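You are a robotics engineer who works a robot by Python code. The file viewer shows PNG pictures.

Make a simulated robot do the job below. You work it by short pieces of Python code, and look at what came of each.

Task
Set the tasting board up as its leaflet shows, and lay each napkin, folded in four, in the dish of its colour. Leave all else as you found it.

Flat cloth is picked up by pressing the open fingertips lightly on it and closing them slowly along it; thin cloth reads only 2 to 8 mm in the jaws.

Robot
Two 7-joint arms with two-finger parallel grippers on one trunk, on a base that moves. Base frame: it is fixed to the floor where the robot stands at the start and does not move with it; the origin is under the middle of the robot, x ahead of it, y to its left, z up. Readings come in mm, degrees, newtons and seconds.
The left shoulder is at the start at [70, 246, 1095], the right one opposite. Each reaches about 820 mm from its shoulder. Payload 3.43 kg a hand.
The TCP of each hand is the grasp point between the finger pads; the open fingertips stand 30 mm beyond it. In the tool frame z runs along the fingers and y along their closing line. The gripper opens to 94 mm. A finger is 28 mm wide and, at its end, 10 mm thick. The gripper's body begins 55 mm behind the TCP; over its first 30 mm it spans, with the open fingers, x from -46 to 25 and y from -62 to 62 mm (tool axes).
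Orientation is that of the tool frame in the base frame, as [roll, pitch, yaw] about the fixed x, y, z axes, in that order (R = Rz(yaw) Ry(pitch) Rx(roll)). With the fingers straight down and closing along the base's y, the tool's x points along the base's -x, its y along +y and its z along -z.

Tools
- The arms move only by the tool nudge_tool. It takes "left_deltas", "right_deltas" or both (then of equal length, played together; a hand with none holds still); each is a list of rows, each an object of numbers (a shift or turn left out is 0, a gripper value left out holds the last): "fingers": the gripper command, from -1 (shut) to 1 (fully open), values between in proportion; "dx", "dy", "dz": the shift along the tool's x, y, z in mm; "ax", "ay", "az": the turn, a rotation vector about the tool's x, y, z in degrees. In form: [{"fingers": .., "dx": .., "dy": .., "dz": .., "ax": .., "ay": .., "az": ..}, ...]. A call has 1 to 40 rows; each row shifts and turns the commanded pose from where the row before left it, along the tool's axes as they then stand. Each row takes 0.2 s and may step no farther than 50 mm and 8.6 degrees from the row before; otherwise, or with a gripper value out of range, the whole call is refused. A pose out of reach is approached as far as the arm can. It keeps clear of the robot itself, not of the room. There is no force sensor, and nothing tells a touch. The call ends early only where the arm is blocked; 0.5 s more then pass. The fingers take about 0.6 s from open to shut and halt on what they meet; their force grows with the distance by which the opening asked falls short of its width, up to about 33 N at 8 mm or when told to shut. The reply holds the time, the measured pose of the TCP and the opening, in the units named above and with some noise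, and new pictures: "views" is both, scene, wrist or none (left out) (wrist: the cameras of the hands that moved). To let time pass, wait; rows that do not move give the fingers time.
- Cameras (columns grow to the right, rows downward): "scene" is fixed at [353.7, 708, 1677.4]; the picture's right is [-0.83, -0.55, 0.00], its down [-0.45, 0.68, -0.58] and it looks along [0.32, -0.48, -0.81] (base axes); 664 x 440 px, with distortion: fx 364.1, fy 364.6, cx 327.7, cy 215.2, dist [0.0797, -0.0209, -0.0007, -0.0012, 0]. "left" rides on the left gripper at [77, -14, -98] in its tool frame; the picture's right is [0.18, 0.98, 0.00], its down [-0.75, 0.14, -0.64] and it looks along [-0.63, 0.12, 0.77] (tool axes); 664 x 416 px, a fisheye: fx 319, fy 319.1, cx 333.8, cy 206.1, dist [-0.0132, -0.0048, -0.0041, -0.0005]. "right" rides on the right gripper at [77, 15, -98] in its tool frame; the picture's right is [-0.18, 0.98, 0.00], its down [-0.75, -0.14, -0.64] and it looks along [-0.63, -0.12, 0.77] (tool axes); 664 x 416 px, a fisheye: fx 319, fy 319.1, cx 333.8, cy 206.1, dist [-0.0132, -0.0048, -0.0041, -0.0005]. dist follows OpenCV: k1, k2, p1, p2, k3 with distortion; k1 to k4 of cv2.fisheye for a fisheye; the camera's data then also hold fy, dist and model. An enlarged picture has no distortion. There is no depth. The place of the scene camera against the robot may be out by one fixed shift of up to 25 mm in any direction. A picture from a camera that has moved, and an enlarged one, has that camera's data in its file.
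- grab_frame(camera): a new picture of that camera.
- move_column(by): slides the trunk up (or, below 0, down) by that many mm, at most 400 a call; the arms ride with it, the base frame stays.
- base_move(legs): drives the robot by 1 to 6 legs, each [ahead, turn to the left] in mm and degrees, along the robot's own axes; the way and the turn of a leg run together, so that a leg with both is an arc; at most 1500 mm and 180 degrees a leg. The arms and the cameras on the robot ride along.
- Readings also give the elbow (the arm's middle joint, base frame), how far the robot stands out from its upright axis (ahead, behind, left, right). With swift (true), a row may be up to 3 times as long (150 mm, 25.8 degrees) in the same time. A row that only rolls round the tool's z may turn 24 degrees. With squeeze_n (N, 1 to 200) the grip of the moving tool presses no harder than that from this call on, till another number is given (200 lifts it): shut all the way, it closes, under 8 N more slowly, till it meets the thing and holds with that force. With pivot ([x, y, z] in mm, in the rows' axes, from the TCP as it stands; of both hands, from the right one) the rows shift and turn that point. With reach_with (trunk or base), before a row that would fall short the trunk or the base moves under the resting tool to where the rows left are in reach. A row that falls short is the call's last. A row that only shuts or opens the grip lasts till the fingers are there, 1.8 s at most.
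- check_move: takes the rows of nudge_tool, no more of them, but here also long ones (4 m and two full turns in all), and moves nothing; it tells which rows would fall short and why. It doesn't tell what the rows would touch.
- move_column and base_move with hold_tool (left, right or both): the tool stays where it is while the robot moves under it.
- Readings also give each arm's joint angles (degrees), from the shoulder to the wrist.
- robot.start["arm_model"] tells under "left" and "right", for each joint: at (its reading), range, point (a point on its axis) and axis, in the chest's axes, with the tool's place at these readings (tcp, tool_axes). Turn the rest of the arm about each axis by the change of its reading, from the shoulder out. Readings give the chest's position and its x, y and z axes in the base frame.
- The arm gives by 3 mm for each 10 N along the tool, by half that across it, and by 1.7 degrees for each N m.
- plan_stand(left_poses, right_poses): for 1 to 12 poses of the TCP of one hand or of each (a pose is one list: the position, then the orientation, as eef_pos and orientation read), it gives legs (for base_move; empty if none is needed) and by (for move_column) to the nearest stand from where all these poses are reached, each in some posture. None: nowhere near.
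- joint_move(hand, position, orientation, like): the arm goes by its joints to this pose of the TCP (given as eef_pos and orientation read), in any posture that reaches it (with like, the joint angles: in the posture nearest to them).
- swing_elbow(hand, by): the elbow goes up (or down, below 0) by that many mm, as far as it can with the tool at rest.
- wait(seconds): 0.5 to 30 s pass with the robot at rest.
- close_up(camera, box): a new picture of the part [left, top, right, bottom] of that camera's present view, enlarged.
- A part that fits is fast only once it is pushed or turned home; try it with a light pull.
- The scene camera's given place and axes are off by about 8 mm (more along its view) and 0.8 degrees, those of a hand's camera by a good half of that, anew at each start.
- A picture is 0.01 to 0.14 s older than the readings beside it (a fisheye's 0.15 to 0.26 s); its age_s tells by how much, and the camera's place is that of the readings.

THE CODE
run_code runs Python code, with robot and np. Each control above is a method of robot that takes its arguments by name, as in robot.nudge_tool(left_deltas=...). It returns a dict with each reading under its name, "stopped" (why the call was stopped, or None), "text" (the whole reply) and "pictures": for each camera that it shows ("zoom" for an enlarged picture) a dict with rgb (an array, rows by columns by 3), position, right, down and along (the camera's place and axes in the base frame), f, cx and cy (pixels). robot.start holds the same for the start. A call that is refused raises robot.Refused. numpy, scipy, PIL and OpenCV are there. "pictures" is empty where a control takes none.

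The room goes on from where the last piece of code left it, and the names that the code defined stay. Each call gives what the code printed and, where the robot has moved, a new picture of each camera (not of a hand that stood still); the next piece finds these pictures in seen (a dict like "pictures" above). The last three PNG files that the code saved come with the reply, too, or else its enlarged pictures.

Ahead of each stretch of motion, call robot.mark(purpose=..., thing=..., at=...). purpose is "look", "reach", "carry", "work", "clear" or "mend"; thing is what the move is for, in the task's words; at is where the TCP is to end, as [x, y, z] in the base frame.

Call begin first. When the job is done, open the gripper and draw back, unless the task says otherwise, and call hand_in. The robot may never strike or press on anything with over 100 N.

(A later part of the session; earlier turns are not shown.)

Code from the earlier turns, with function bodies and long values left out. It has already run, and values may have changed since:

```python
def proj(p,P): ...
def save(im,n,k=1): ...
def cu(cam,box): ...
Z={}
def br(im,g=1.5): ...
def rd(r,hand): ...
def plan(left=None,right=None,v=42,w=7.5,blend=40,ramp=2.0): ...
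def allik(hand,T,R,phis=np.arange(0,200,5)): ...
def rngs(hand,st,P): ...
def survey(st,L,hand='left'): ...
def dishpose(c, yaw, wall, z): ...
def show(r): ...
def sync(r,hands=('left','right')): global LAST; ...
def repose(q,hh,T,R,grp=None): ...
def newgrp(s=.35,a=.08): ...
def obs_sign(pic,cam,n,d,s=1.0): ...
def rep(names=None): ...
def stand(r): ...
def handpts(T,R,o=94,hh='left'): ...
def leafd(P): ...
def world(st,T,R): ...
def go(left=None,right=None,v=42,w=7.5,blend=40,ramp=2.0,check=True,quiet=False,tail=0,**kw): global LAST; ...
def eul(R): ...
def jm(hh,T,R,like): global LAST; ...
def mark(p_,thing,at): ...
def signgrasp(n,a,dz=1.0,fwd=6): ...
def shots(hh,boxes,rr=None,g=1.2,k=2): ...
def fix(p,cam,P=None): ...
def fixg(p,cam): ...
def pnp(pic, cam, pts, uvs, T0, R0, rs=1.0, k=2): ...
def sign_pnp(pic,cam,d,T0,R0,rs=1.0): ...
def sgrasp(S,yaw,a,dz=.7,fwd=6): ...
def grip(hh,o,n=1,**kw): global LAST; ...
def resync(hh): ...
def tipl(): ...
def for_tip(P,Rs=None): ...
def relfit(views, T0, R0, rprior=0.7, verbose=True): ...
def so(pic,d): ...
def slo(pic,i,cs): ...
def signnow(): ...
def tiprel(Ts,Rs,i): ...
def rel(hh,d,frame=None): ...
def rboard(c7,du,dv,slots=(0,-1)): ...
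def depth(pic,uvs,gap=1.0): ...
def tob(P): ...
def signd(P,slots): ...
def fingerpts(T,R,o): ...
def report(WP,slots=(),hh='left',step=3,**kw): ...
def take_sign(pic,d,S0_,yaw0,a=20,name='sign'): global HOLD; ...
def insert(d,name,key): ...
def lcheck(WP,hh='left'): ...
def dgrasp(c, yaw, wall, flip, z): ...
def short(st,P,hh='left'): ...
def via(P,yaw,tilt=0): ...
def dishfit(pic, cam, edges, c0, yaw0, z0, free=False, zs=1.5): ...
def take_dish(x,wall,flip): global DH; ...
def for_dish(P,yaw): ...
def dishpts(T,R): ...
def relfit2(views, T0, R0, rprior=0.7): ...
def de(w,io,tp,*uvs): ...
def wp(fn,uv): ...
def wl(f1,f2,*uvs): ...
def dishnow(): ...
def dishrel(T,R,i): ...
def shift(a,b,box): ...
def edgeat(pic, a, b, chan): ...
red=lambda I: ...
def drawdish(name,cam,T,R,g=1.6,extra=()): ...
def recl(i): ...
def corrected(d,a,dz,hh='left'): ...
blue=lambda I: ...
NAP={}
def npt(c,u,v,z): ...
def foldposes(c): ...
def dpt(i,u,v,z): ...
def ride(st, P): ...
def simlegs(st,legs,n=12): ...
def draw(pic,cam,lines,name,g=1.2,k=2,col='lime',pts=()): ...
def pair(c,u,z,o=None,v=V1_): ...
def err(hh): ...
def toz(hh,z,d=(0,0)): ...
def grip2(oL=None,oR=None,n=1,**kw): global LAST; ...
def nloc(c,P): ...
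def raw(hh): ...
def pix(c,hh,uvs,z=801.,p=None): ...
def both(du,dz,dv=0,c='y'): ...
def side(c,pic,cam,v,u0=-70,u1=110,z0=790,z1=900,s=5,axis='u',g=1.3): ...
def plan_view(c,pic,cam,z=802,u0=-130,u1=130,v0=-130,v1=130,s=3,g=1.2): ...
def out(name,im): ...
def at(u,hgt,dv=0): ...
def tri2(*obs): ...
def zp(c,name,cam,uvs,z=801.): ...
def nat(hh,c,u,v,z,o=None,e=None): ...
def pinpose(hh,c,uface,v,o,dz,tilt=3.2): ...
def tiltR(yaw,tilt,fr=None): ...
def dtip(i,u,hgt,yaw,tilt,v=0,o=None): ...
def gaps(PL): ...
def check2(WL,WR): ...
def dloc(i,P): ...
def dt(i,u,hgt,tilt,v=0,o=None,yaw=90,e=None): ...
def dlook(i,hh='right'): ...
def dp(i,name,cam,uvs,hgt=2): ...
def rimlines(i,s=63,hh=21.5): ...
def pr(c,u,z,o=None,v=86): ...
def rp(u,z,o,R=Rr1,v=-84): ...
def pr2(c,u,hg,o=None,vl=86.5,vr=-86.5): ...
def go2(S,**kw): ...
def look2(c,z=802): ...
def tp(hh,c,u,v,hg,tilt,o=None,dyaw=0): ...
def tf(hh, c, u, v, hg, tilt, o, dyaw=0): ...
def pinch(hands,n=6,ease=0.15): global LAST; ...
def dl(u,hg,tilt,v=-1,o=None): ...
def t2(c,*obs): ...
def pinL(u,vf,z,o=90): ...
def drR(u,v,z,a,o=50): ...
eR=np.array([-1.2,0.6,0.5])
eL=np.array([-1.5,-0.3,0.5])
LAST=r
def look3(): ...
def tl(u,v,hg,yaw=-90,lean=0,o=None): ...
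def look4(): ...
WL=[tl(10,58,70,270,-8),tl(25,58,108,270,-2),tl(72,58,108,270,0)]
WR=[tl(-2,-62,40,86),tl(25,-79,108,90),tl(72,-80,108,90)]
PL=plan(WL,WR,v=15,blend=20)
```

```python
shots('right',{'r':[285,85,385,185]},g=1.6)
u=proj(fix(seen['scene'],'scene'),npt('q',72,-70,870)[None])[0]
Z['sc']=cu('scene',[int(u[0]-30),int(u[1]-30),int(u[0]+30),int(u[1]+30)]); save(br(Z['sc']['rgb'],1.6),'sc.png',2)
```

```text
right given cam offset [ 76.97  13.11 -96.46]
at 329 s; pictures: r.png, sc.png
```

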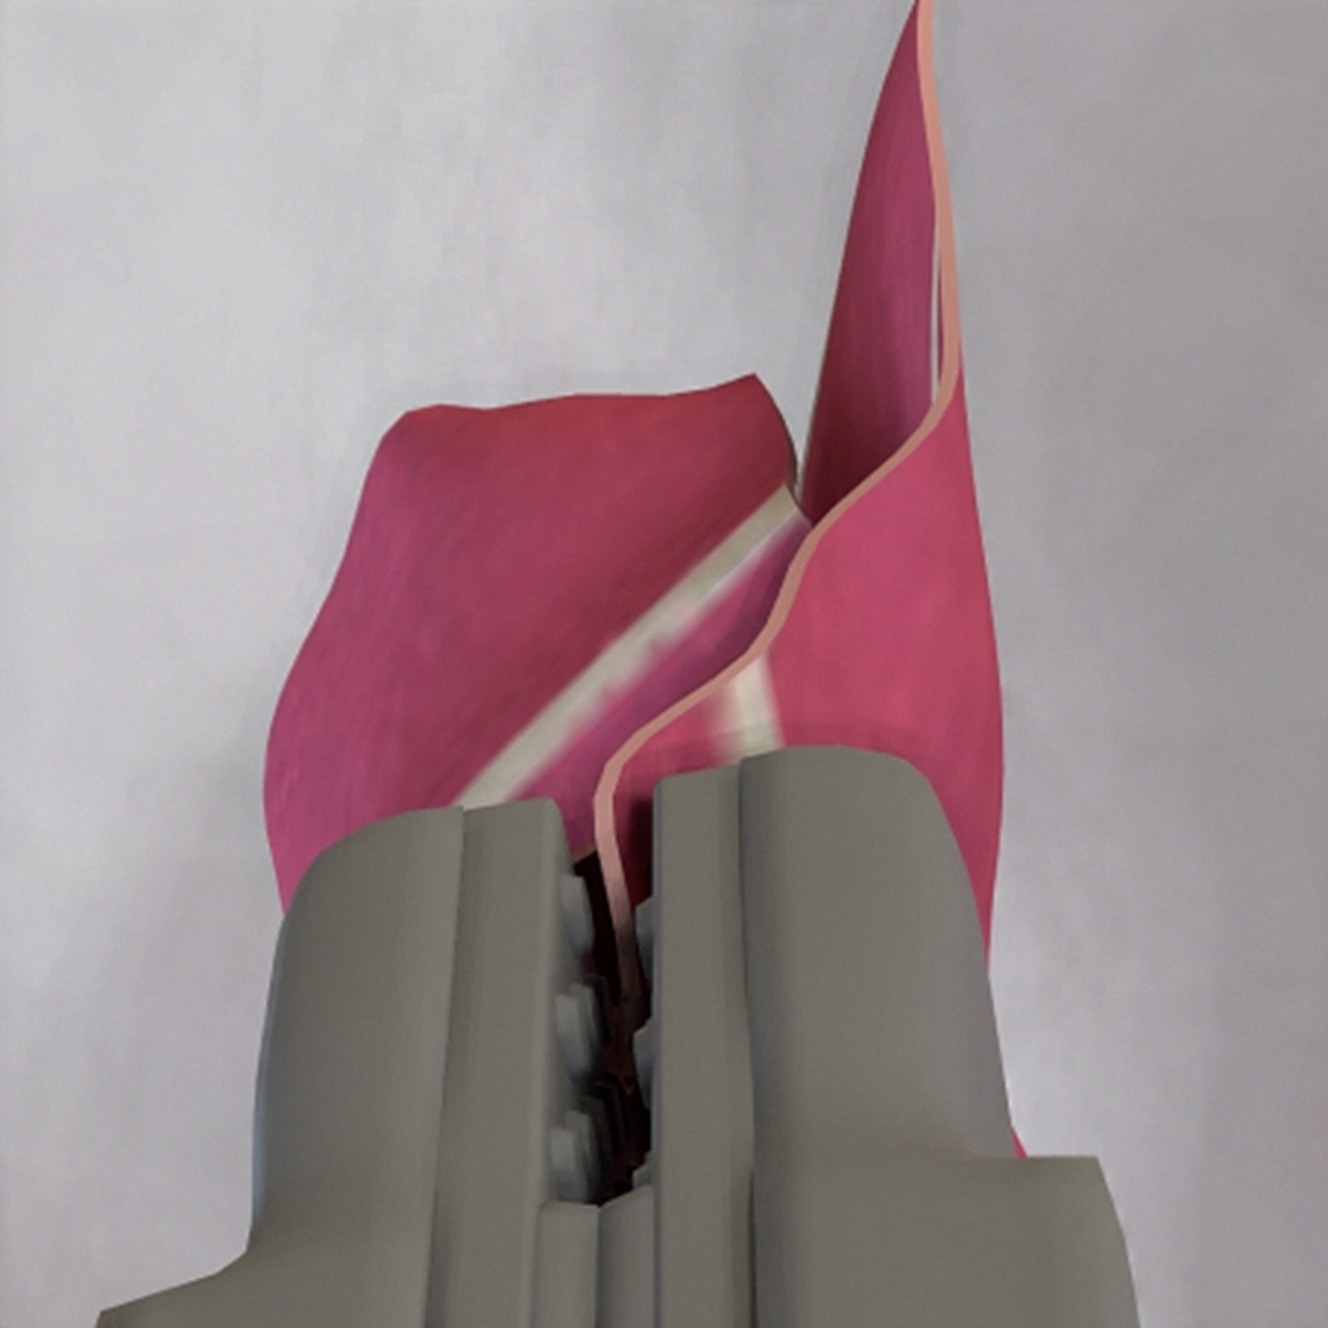

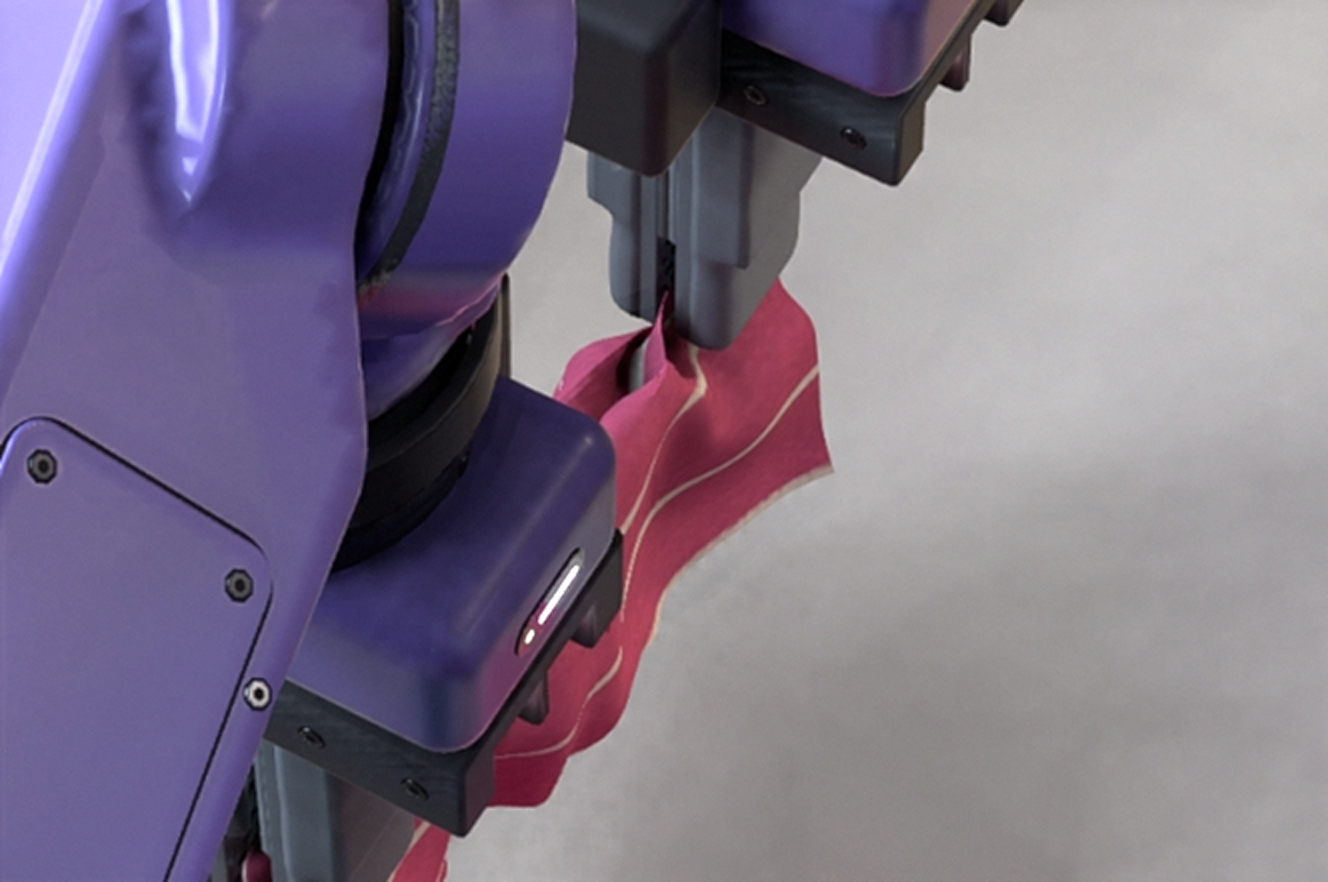

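```python
eL=np.array([-0.3,0.8,0.]); eR=np.array([0.,0.6,0.8])
def lay(u,hg,tilt,dv=0,o=None,c='q',vl=59,vr=-79.5): return tp('left',c,u,vl+dv,hg,tilt,o),tp('right',c,u,vr+dv,hg,tilt,o)
S=[lay(64,90,6,0),lay(42,70,16,8),lay(18,54,26,12)]
print(check2([s[0] for s in S]+[lay(-35,10,40,12)[0]],[s[1] for s in S]+[lay(-35,10,40,12)[1]]))
PL=plan([s[0] for s in S],[s[1] for s in S],v=16,w=5); print(len(PL['left']),gaps(PL))
mark('work','pink napkin',S[-1][0][0])
go2(S,v=16,w=5,blend=15)
look4()
```

```text
every row is in reach
8 46
8 rows
None t 331.4 base [201.6, 325.5, -12.0] chest [198.5, 321.9, 1260.1]
  left [578.1 365.1 883.5] [154.1, 0.0, 95.0] open 2.2 err [0.02 0.84 1.54] [-0.01  0.1   0.  ] q [ 32.  43. 103. 128. -24. 115. 146.] elbow [ 480.  691. 1068.]
  right [589.3 228.  882. ] [-154.0, 0.1, -85.0] open 2.2 err [-0.55  1.51  0.84] [ 0.1   0.01 -0.  ] q [ 106.    2.   39.  114. -120.  -53.   43.] elbow [ 494.   13. 1316.]
left given cam offset [ 77.2  -15.81 -98.83]
right given cam offset [ 77.91  14.17 -95.29]
at 331 s; pictures: scene, right, left, l2.png, r.png, sc.png
```

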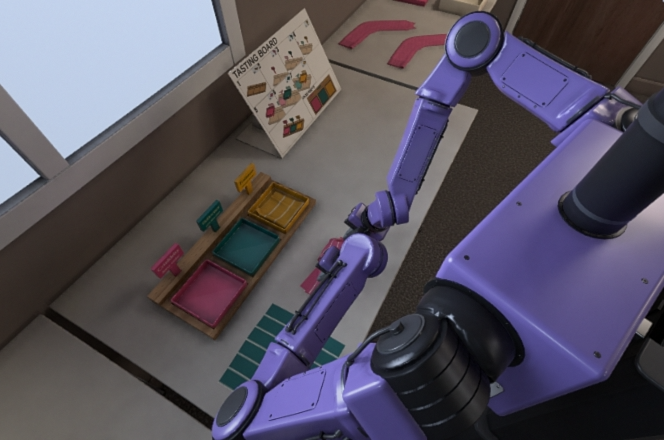

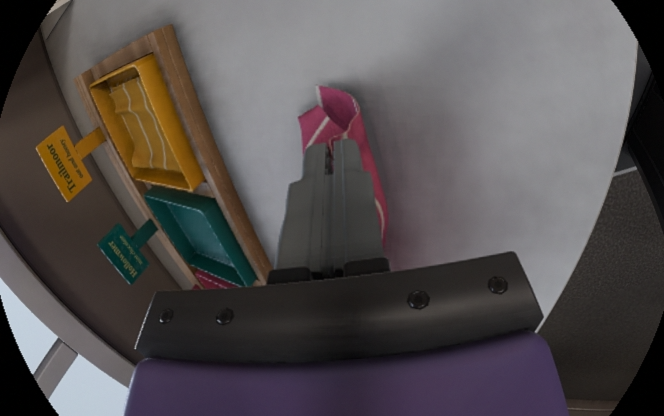

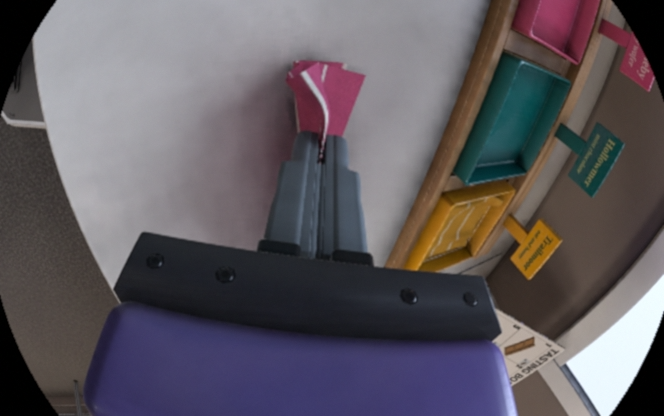

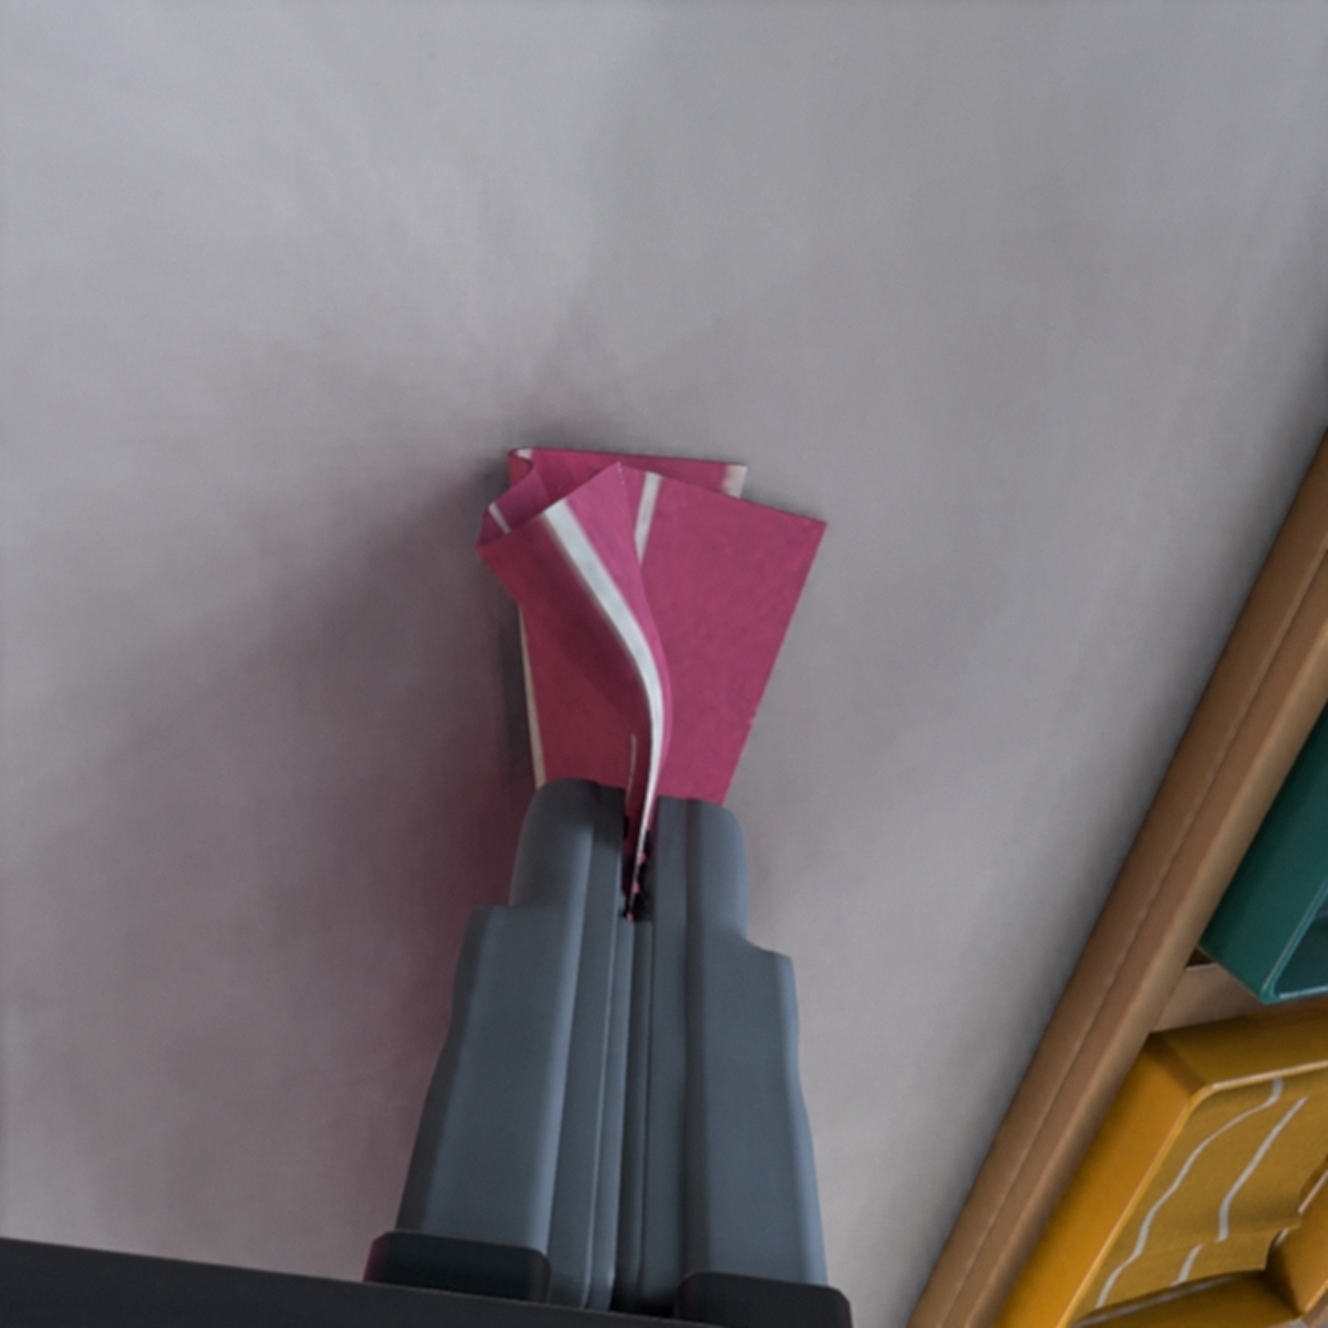

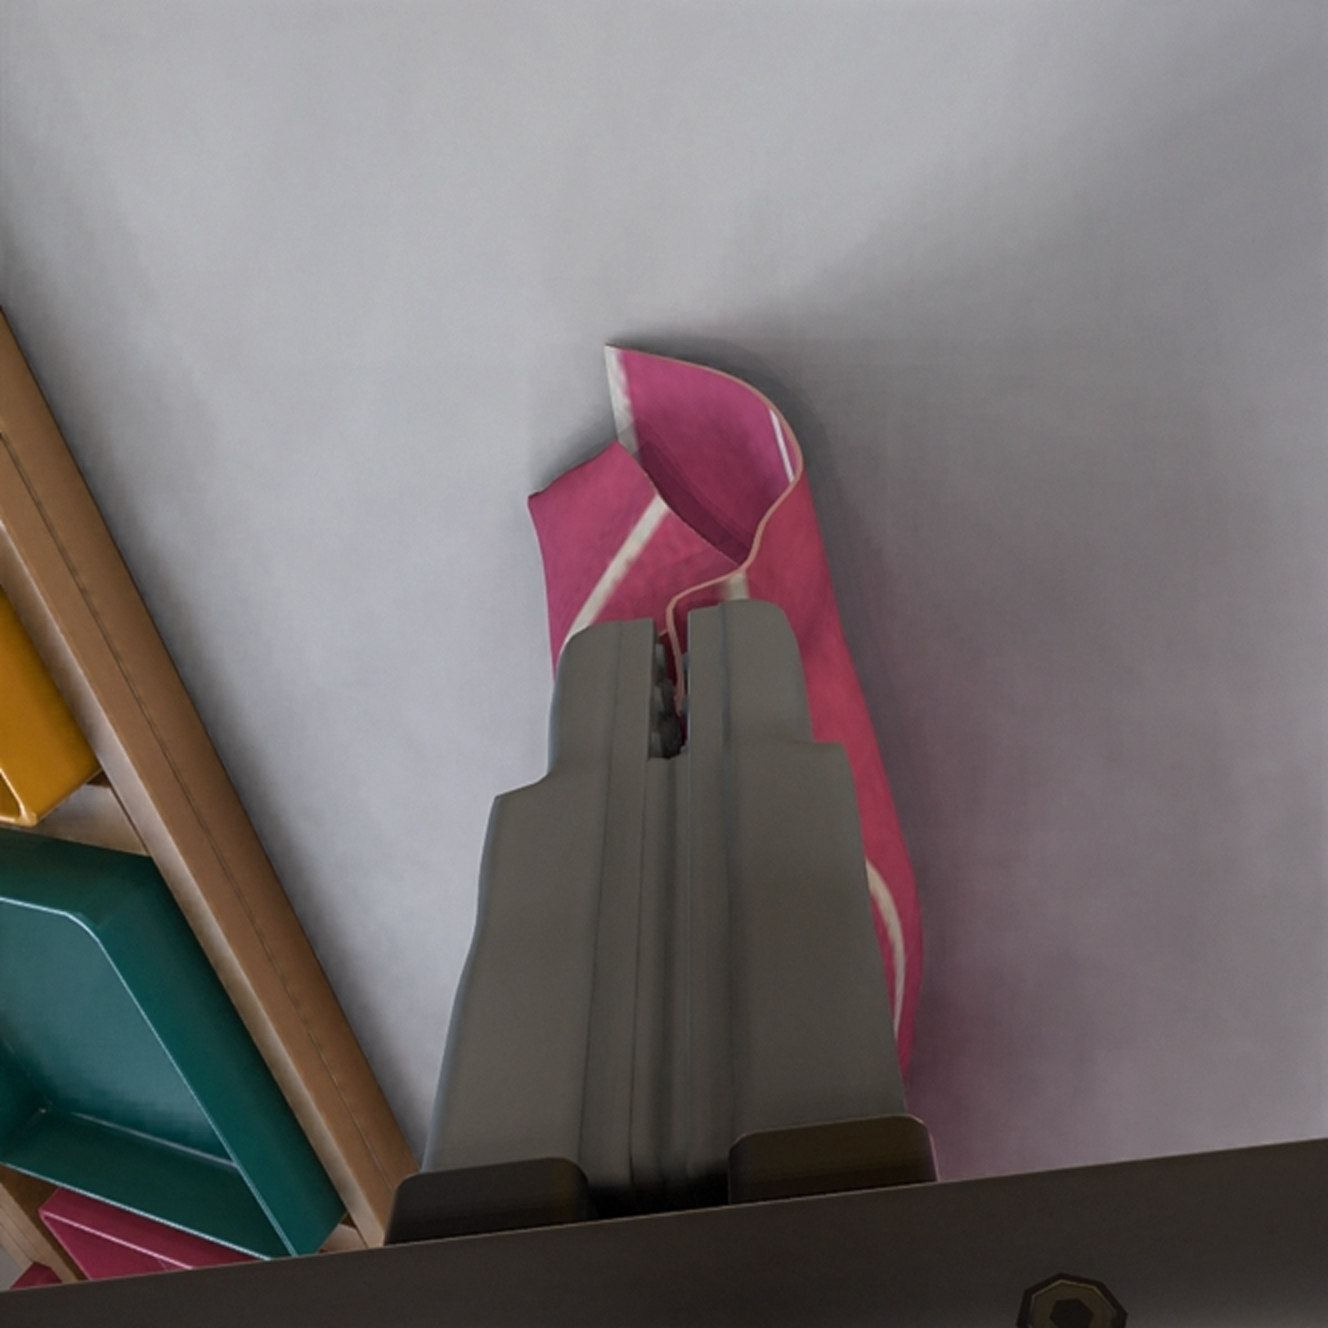

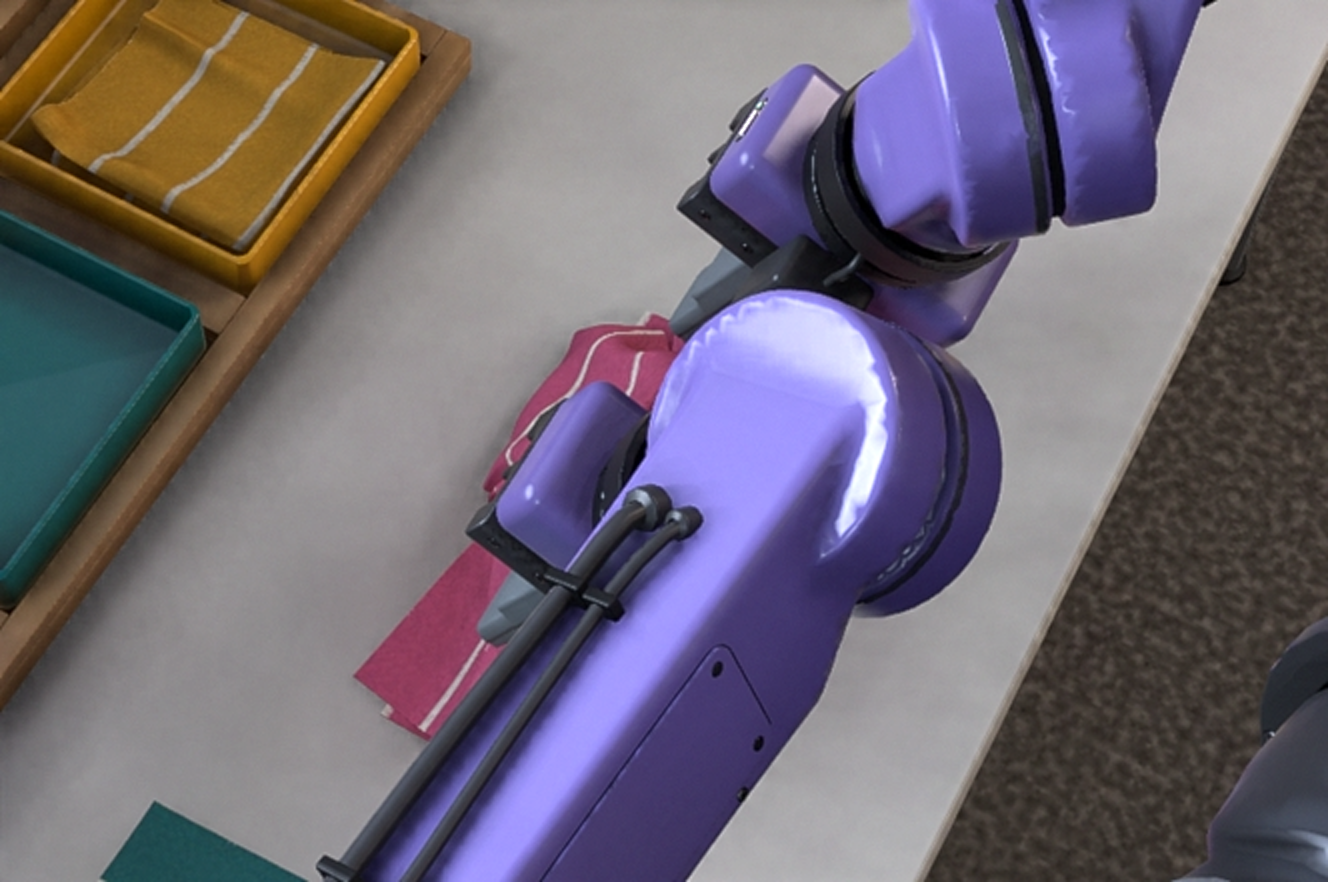

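```python
print(zp('q','l2','left',[(826,521),(747,465),(515,450)],802))
print(zp('q','r','right',[(607,346),(617,441),(529,497)],803))
print(zp('q','sc','scene',[(355,677),(381,712),(648,315),(578,329),(486,490)],803))
S=[lay(-12,30,34,12),lay(-34,13,40,12),lay(-44,10,40,12)]
print(check2([s[0] for s in S],[s[1] for s in S]))
PL=plan([s[0] for s in S],[s[1] for s in S],v=16,w=5); print(len(PL['left']),gaps(PL))
for hh in PL:
    T,R,o=PL[hh][-1]; H=np.vstack([handpts(T,R,o,hh),fingerpts(T,R,o)]); print(hh,H[:,2].min(),handpts(T,R,o,hh)[:,2].min())
```

```text
[[ 71.3  96.9 802. ]
 [ 55.7 104.  802. ]
 [ 20.5 103.8 802. ]]
[[ 51.4 -89.2 803. ]
 [ 53.2 -75.8 803. ]
 [ 71.  -66.9 803. ]]
[[ 70.   96.6 803. ]
 [ 55.  103.3 803. ]
 [ 51.8 -87.  803. ]
 [ 72.2 -68.1 803. ]
 [ 67.5   9.5 803. ]]
every row is in reach
7 46
left 803.2865486837616 804.5721239031346
right 802.4865486837616 803.7721239031347
at 331 s; pictures: scene
```

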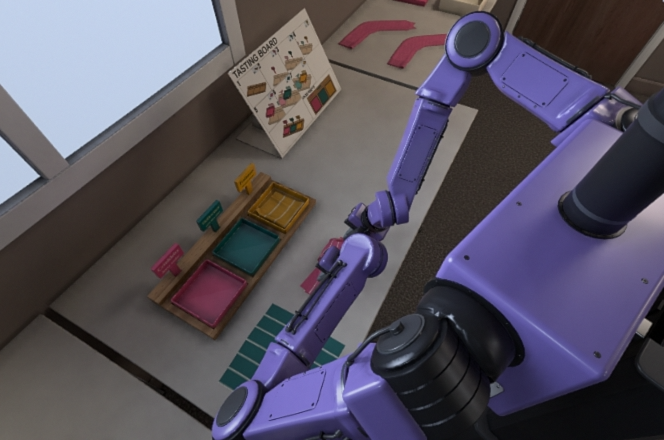

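```python
S=[lay(-14,34,34,11),lay(-40,16,40,9),lay(-56,11,40,8)]
print(check2([s[0] for s in S],[s[1] for s in S]))
mark('work','pink napkin',S[-1][0][0])
go2(S,v=16,w=5,blend=15)
look2('q')
```

```text
every row is in reach
8 rows
None t 333.4 base [201.6, 325.5, -12.0] chest [198.2, 321.8, 1260.3]
  left [498.1 351.9 835.5] [139.9, 0.1, 95.0] open 2.2 err [-0.5  -1.4   0.52] [-0.09 -0.11  0.  ] q [ 26.  35.  84. 123. -59. 124. 155.] elbow [ 453.  666. 1032.]
  right [511.4 216.7 835.7] [-139.7, 0.2, -84.9] open 2.2 err [1.02 1.18 1.52] [ 0.23 -0.28  0.1 ] q [  89.    2.   33.  122. -142.  -85.   75.] elbow [ 499.    8. 1228.]
left given cam offset [ 76.08 -17.41 -98.64]
right given cam offset [ 76.74  15.56 -95.5 ]
[-75.68  64.83 835.5 ]
[-74.21 -71.01 835.7 ]
at 333 s; pictures: scene, right, left, l.png, r.png, pv.png
```

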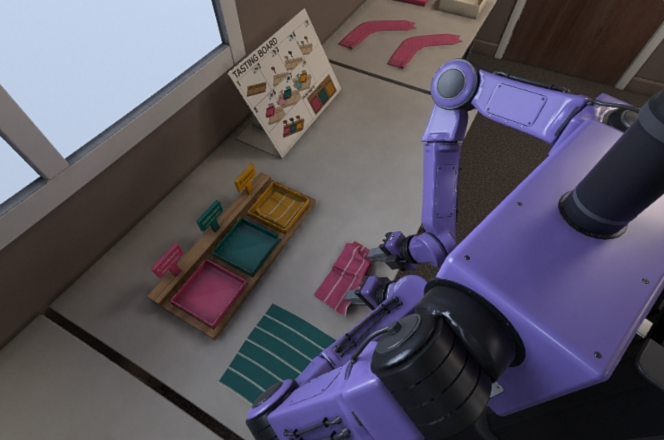

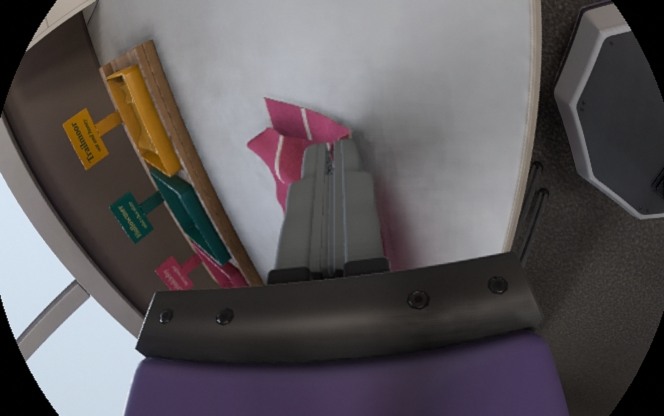

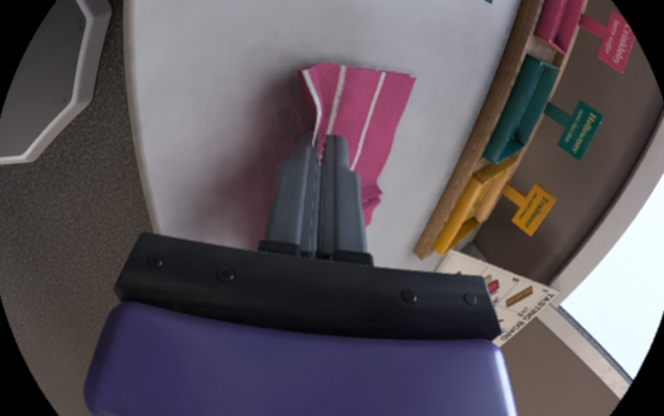

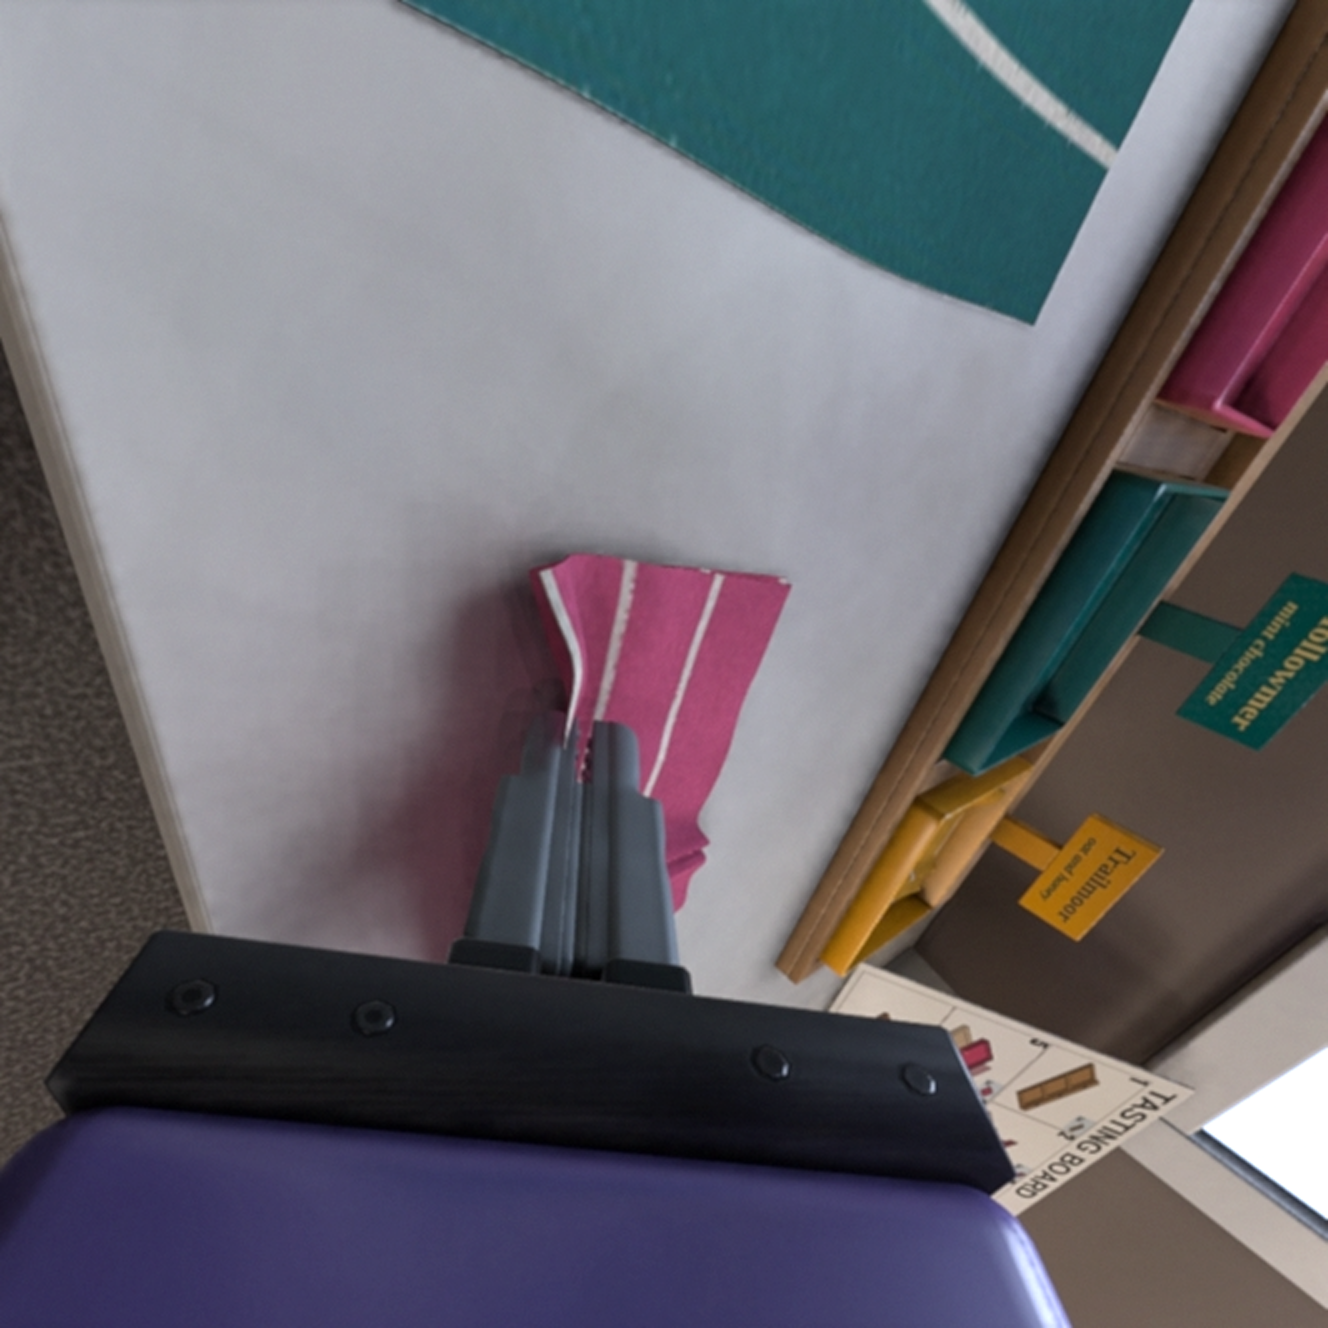

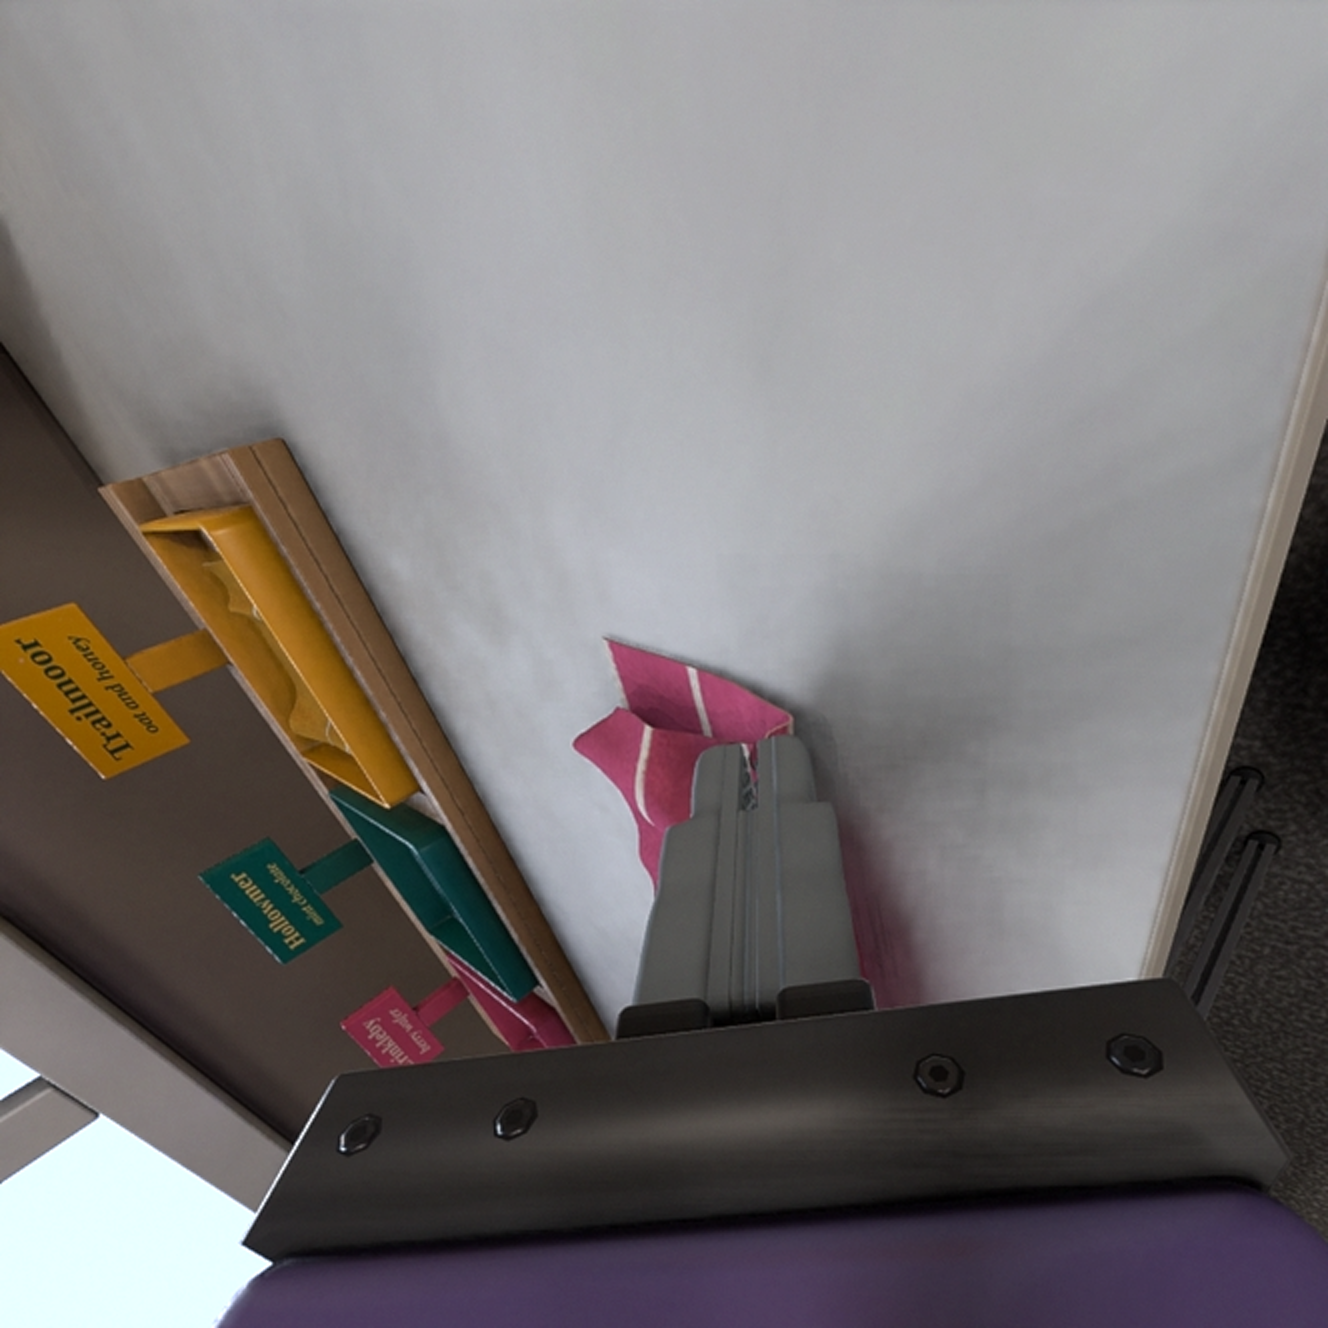

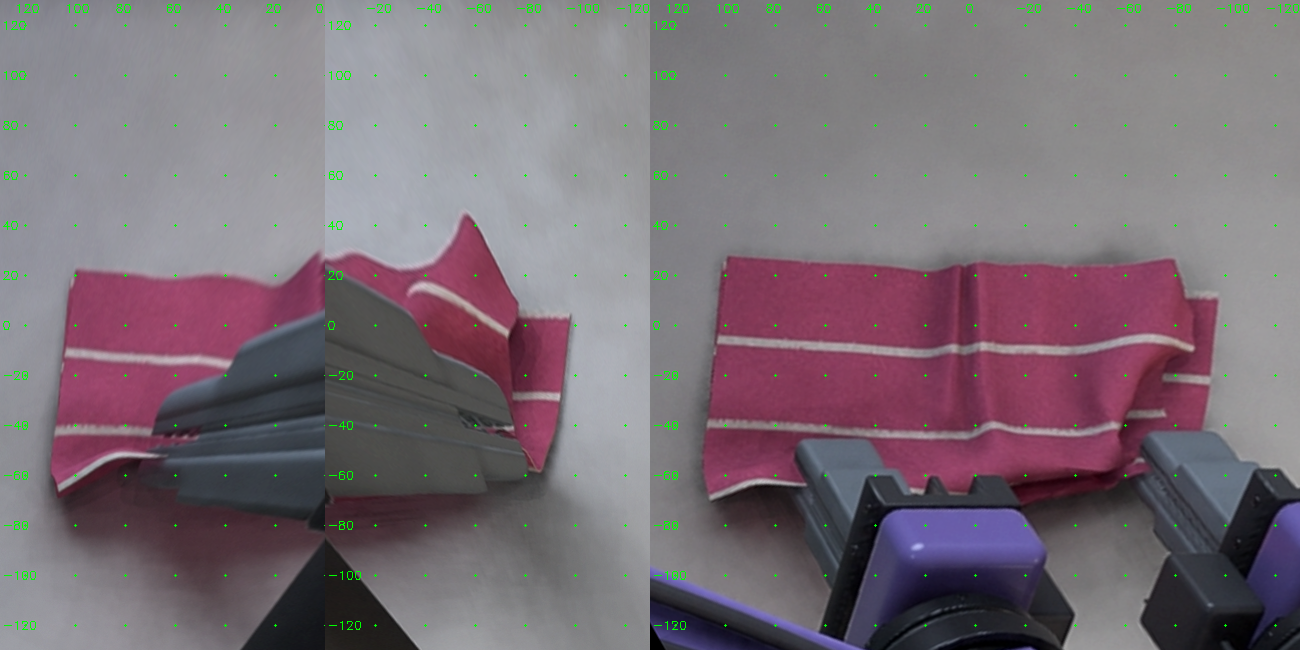

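```python
S=[lay(-51,15.5,40,8,15),lay(-66,20,40,8,15),lay(-80,34,38,8,16)]
WL=[s[0] for s in S]; WR=[s[1] for s in S]
mark('clear','pink napkin',S[-1][0][0])
go2(S[:1],v=4,w=5,blend=0,quiet=True)
S2=S[1:]+[(tp('left','q',-80,85,75,25,24),tp('right','q',-70,-75,70,25,16))]
print(check2([s[0] for s in S2],[s[1] for s in S2]))
go2(S2,v=18,w=5,blend=10)
look2('q')
```

```text
every row is in reach
7 rows
None t 336.7 base [201.6, 325.5, -12.0] chest [197.9, 322.5, 1260.4]
  left [478.7 368.5 904. ] [154.7, -0.1, 94.8] open 24.1 err [-1.01 -1.21  0.81] [ 0.13 -0.29 -0.2 ] q [ 28.  41.  93. 140. -43. 134. 144.] elbow [ 462.  690. 1051.]
  right [502.1 212.2 897.3] [-154.8, 0.0, -85.2] open 14.7 err [-1.21  0.81 -0.09] [ 0.02 -0.2  -0.2 ] q [ 106.    8.   40.  132. -123.  -67.   56.] elbow [ 490.  -12. 1315.]
left given cam offset [ 77.29 -15.46 -97.97]
right given cam offset [ 76.78  13.88 -99.26]
[-93.56  83.06 904.  ]
[-83.87 -74.69 897.3 ]
at 337 s; pictures: scene, right, left, l.png, r.png, pv.png
```

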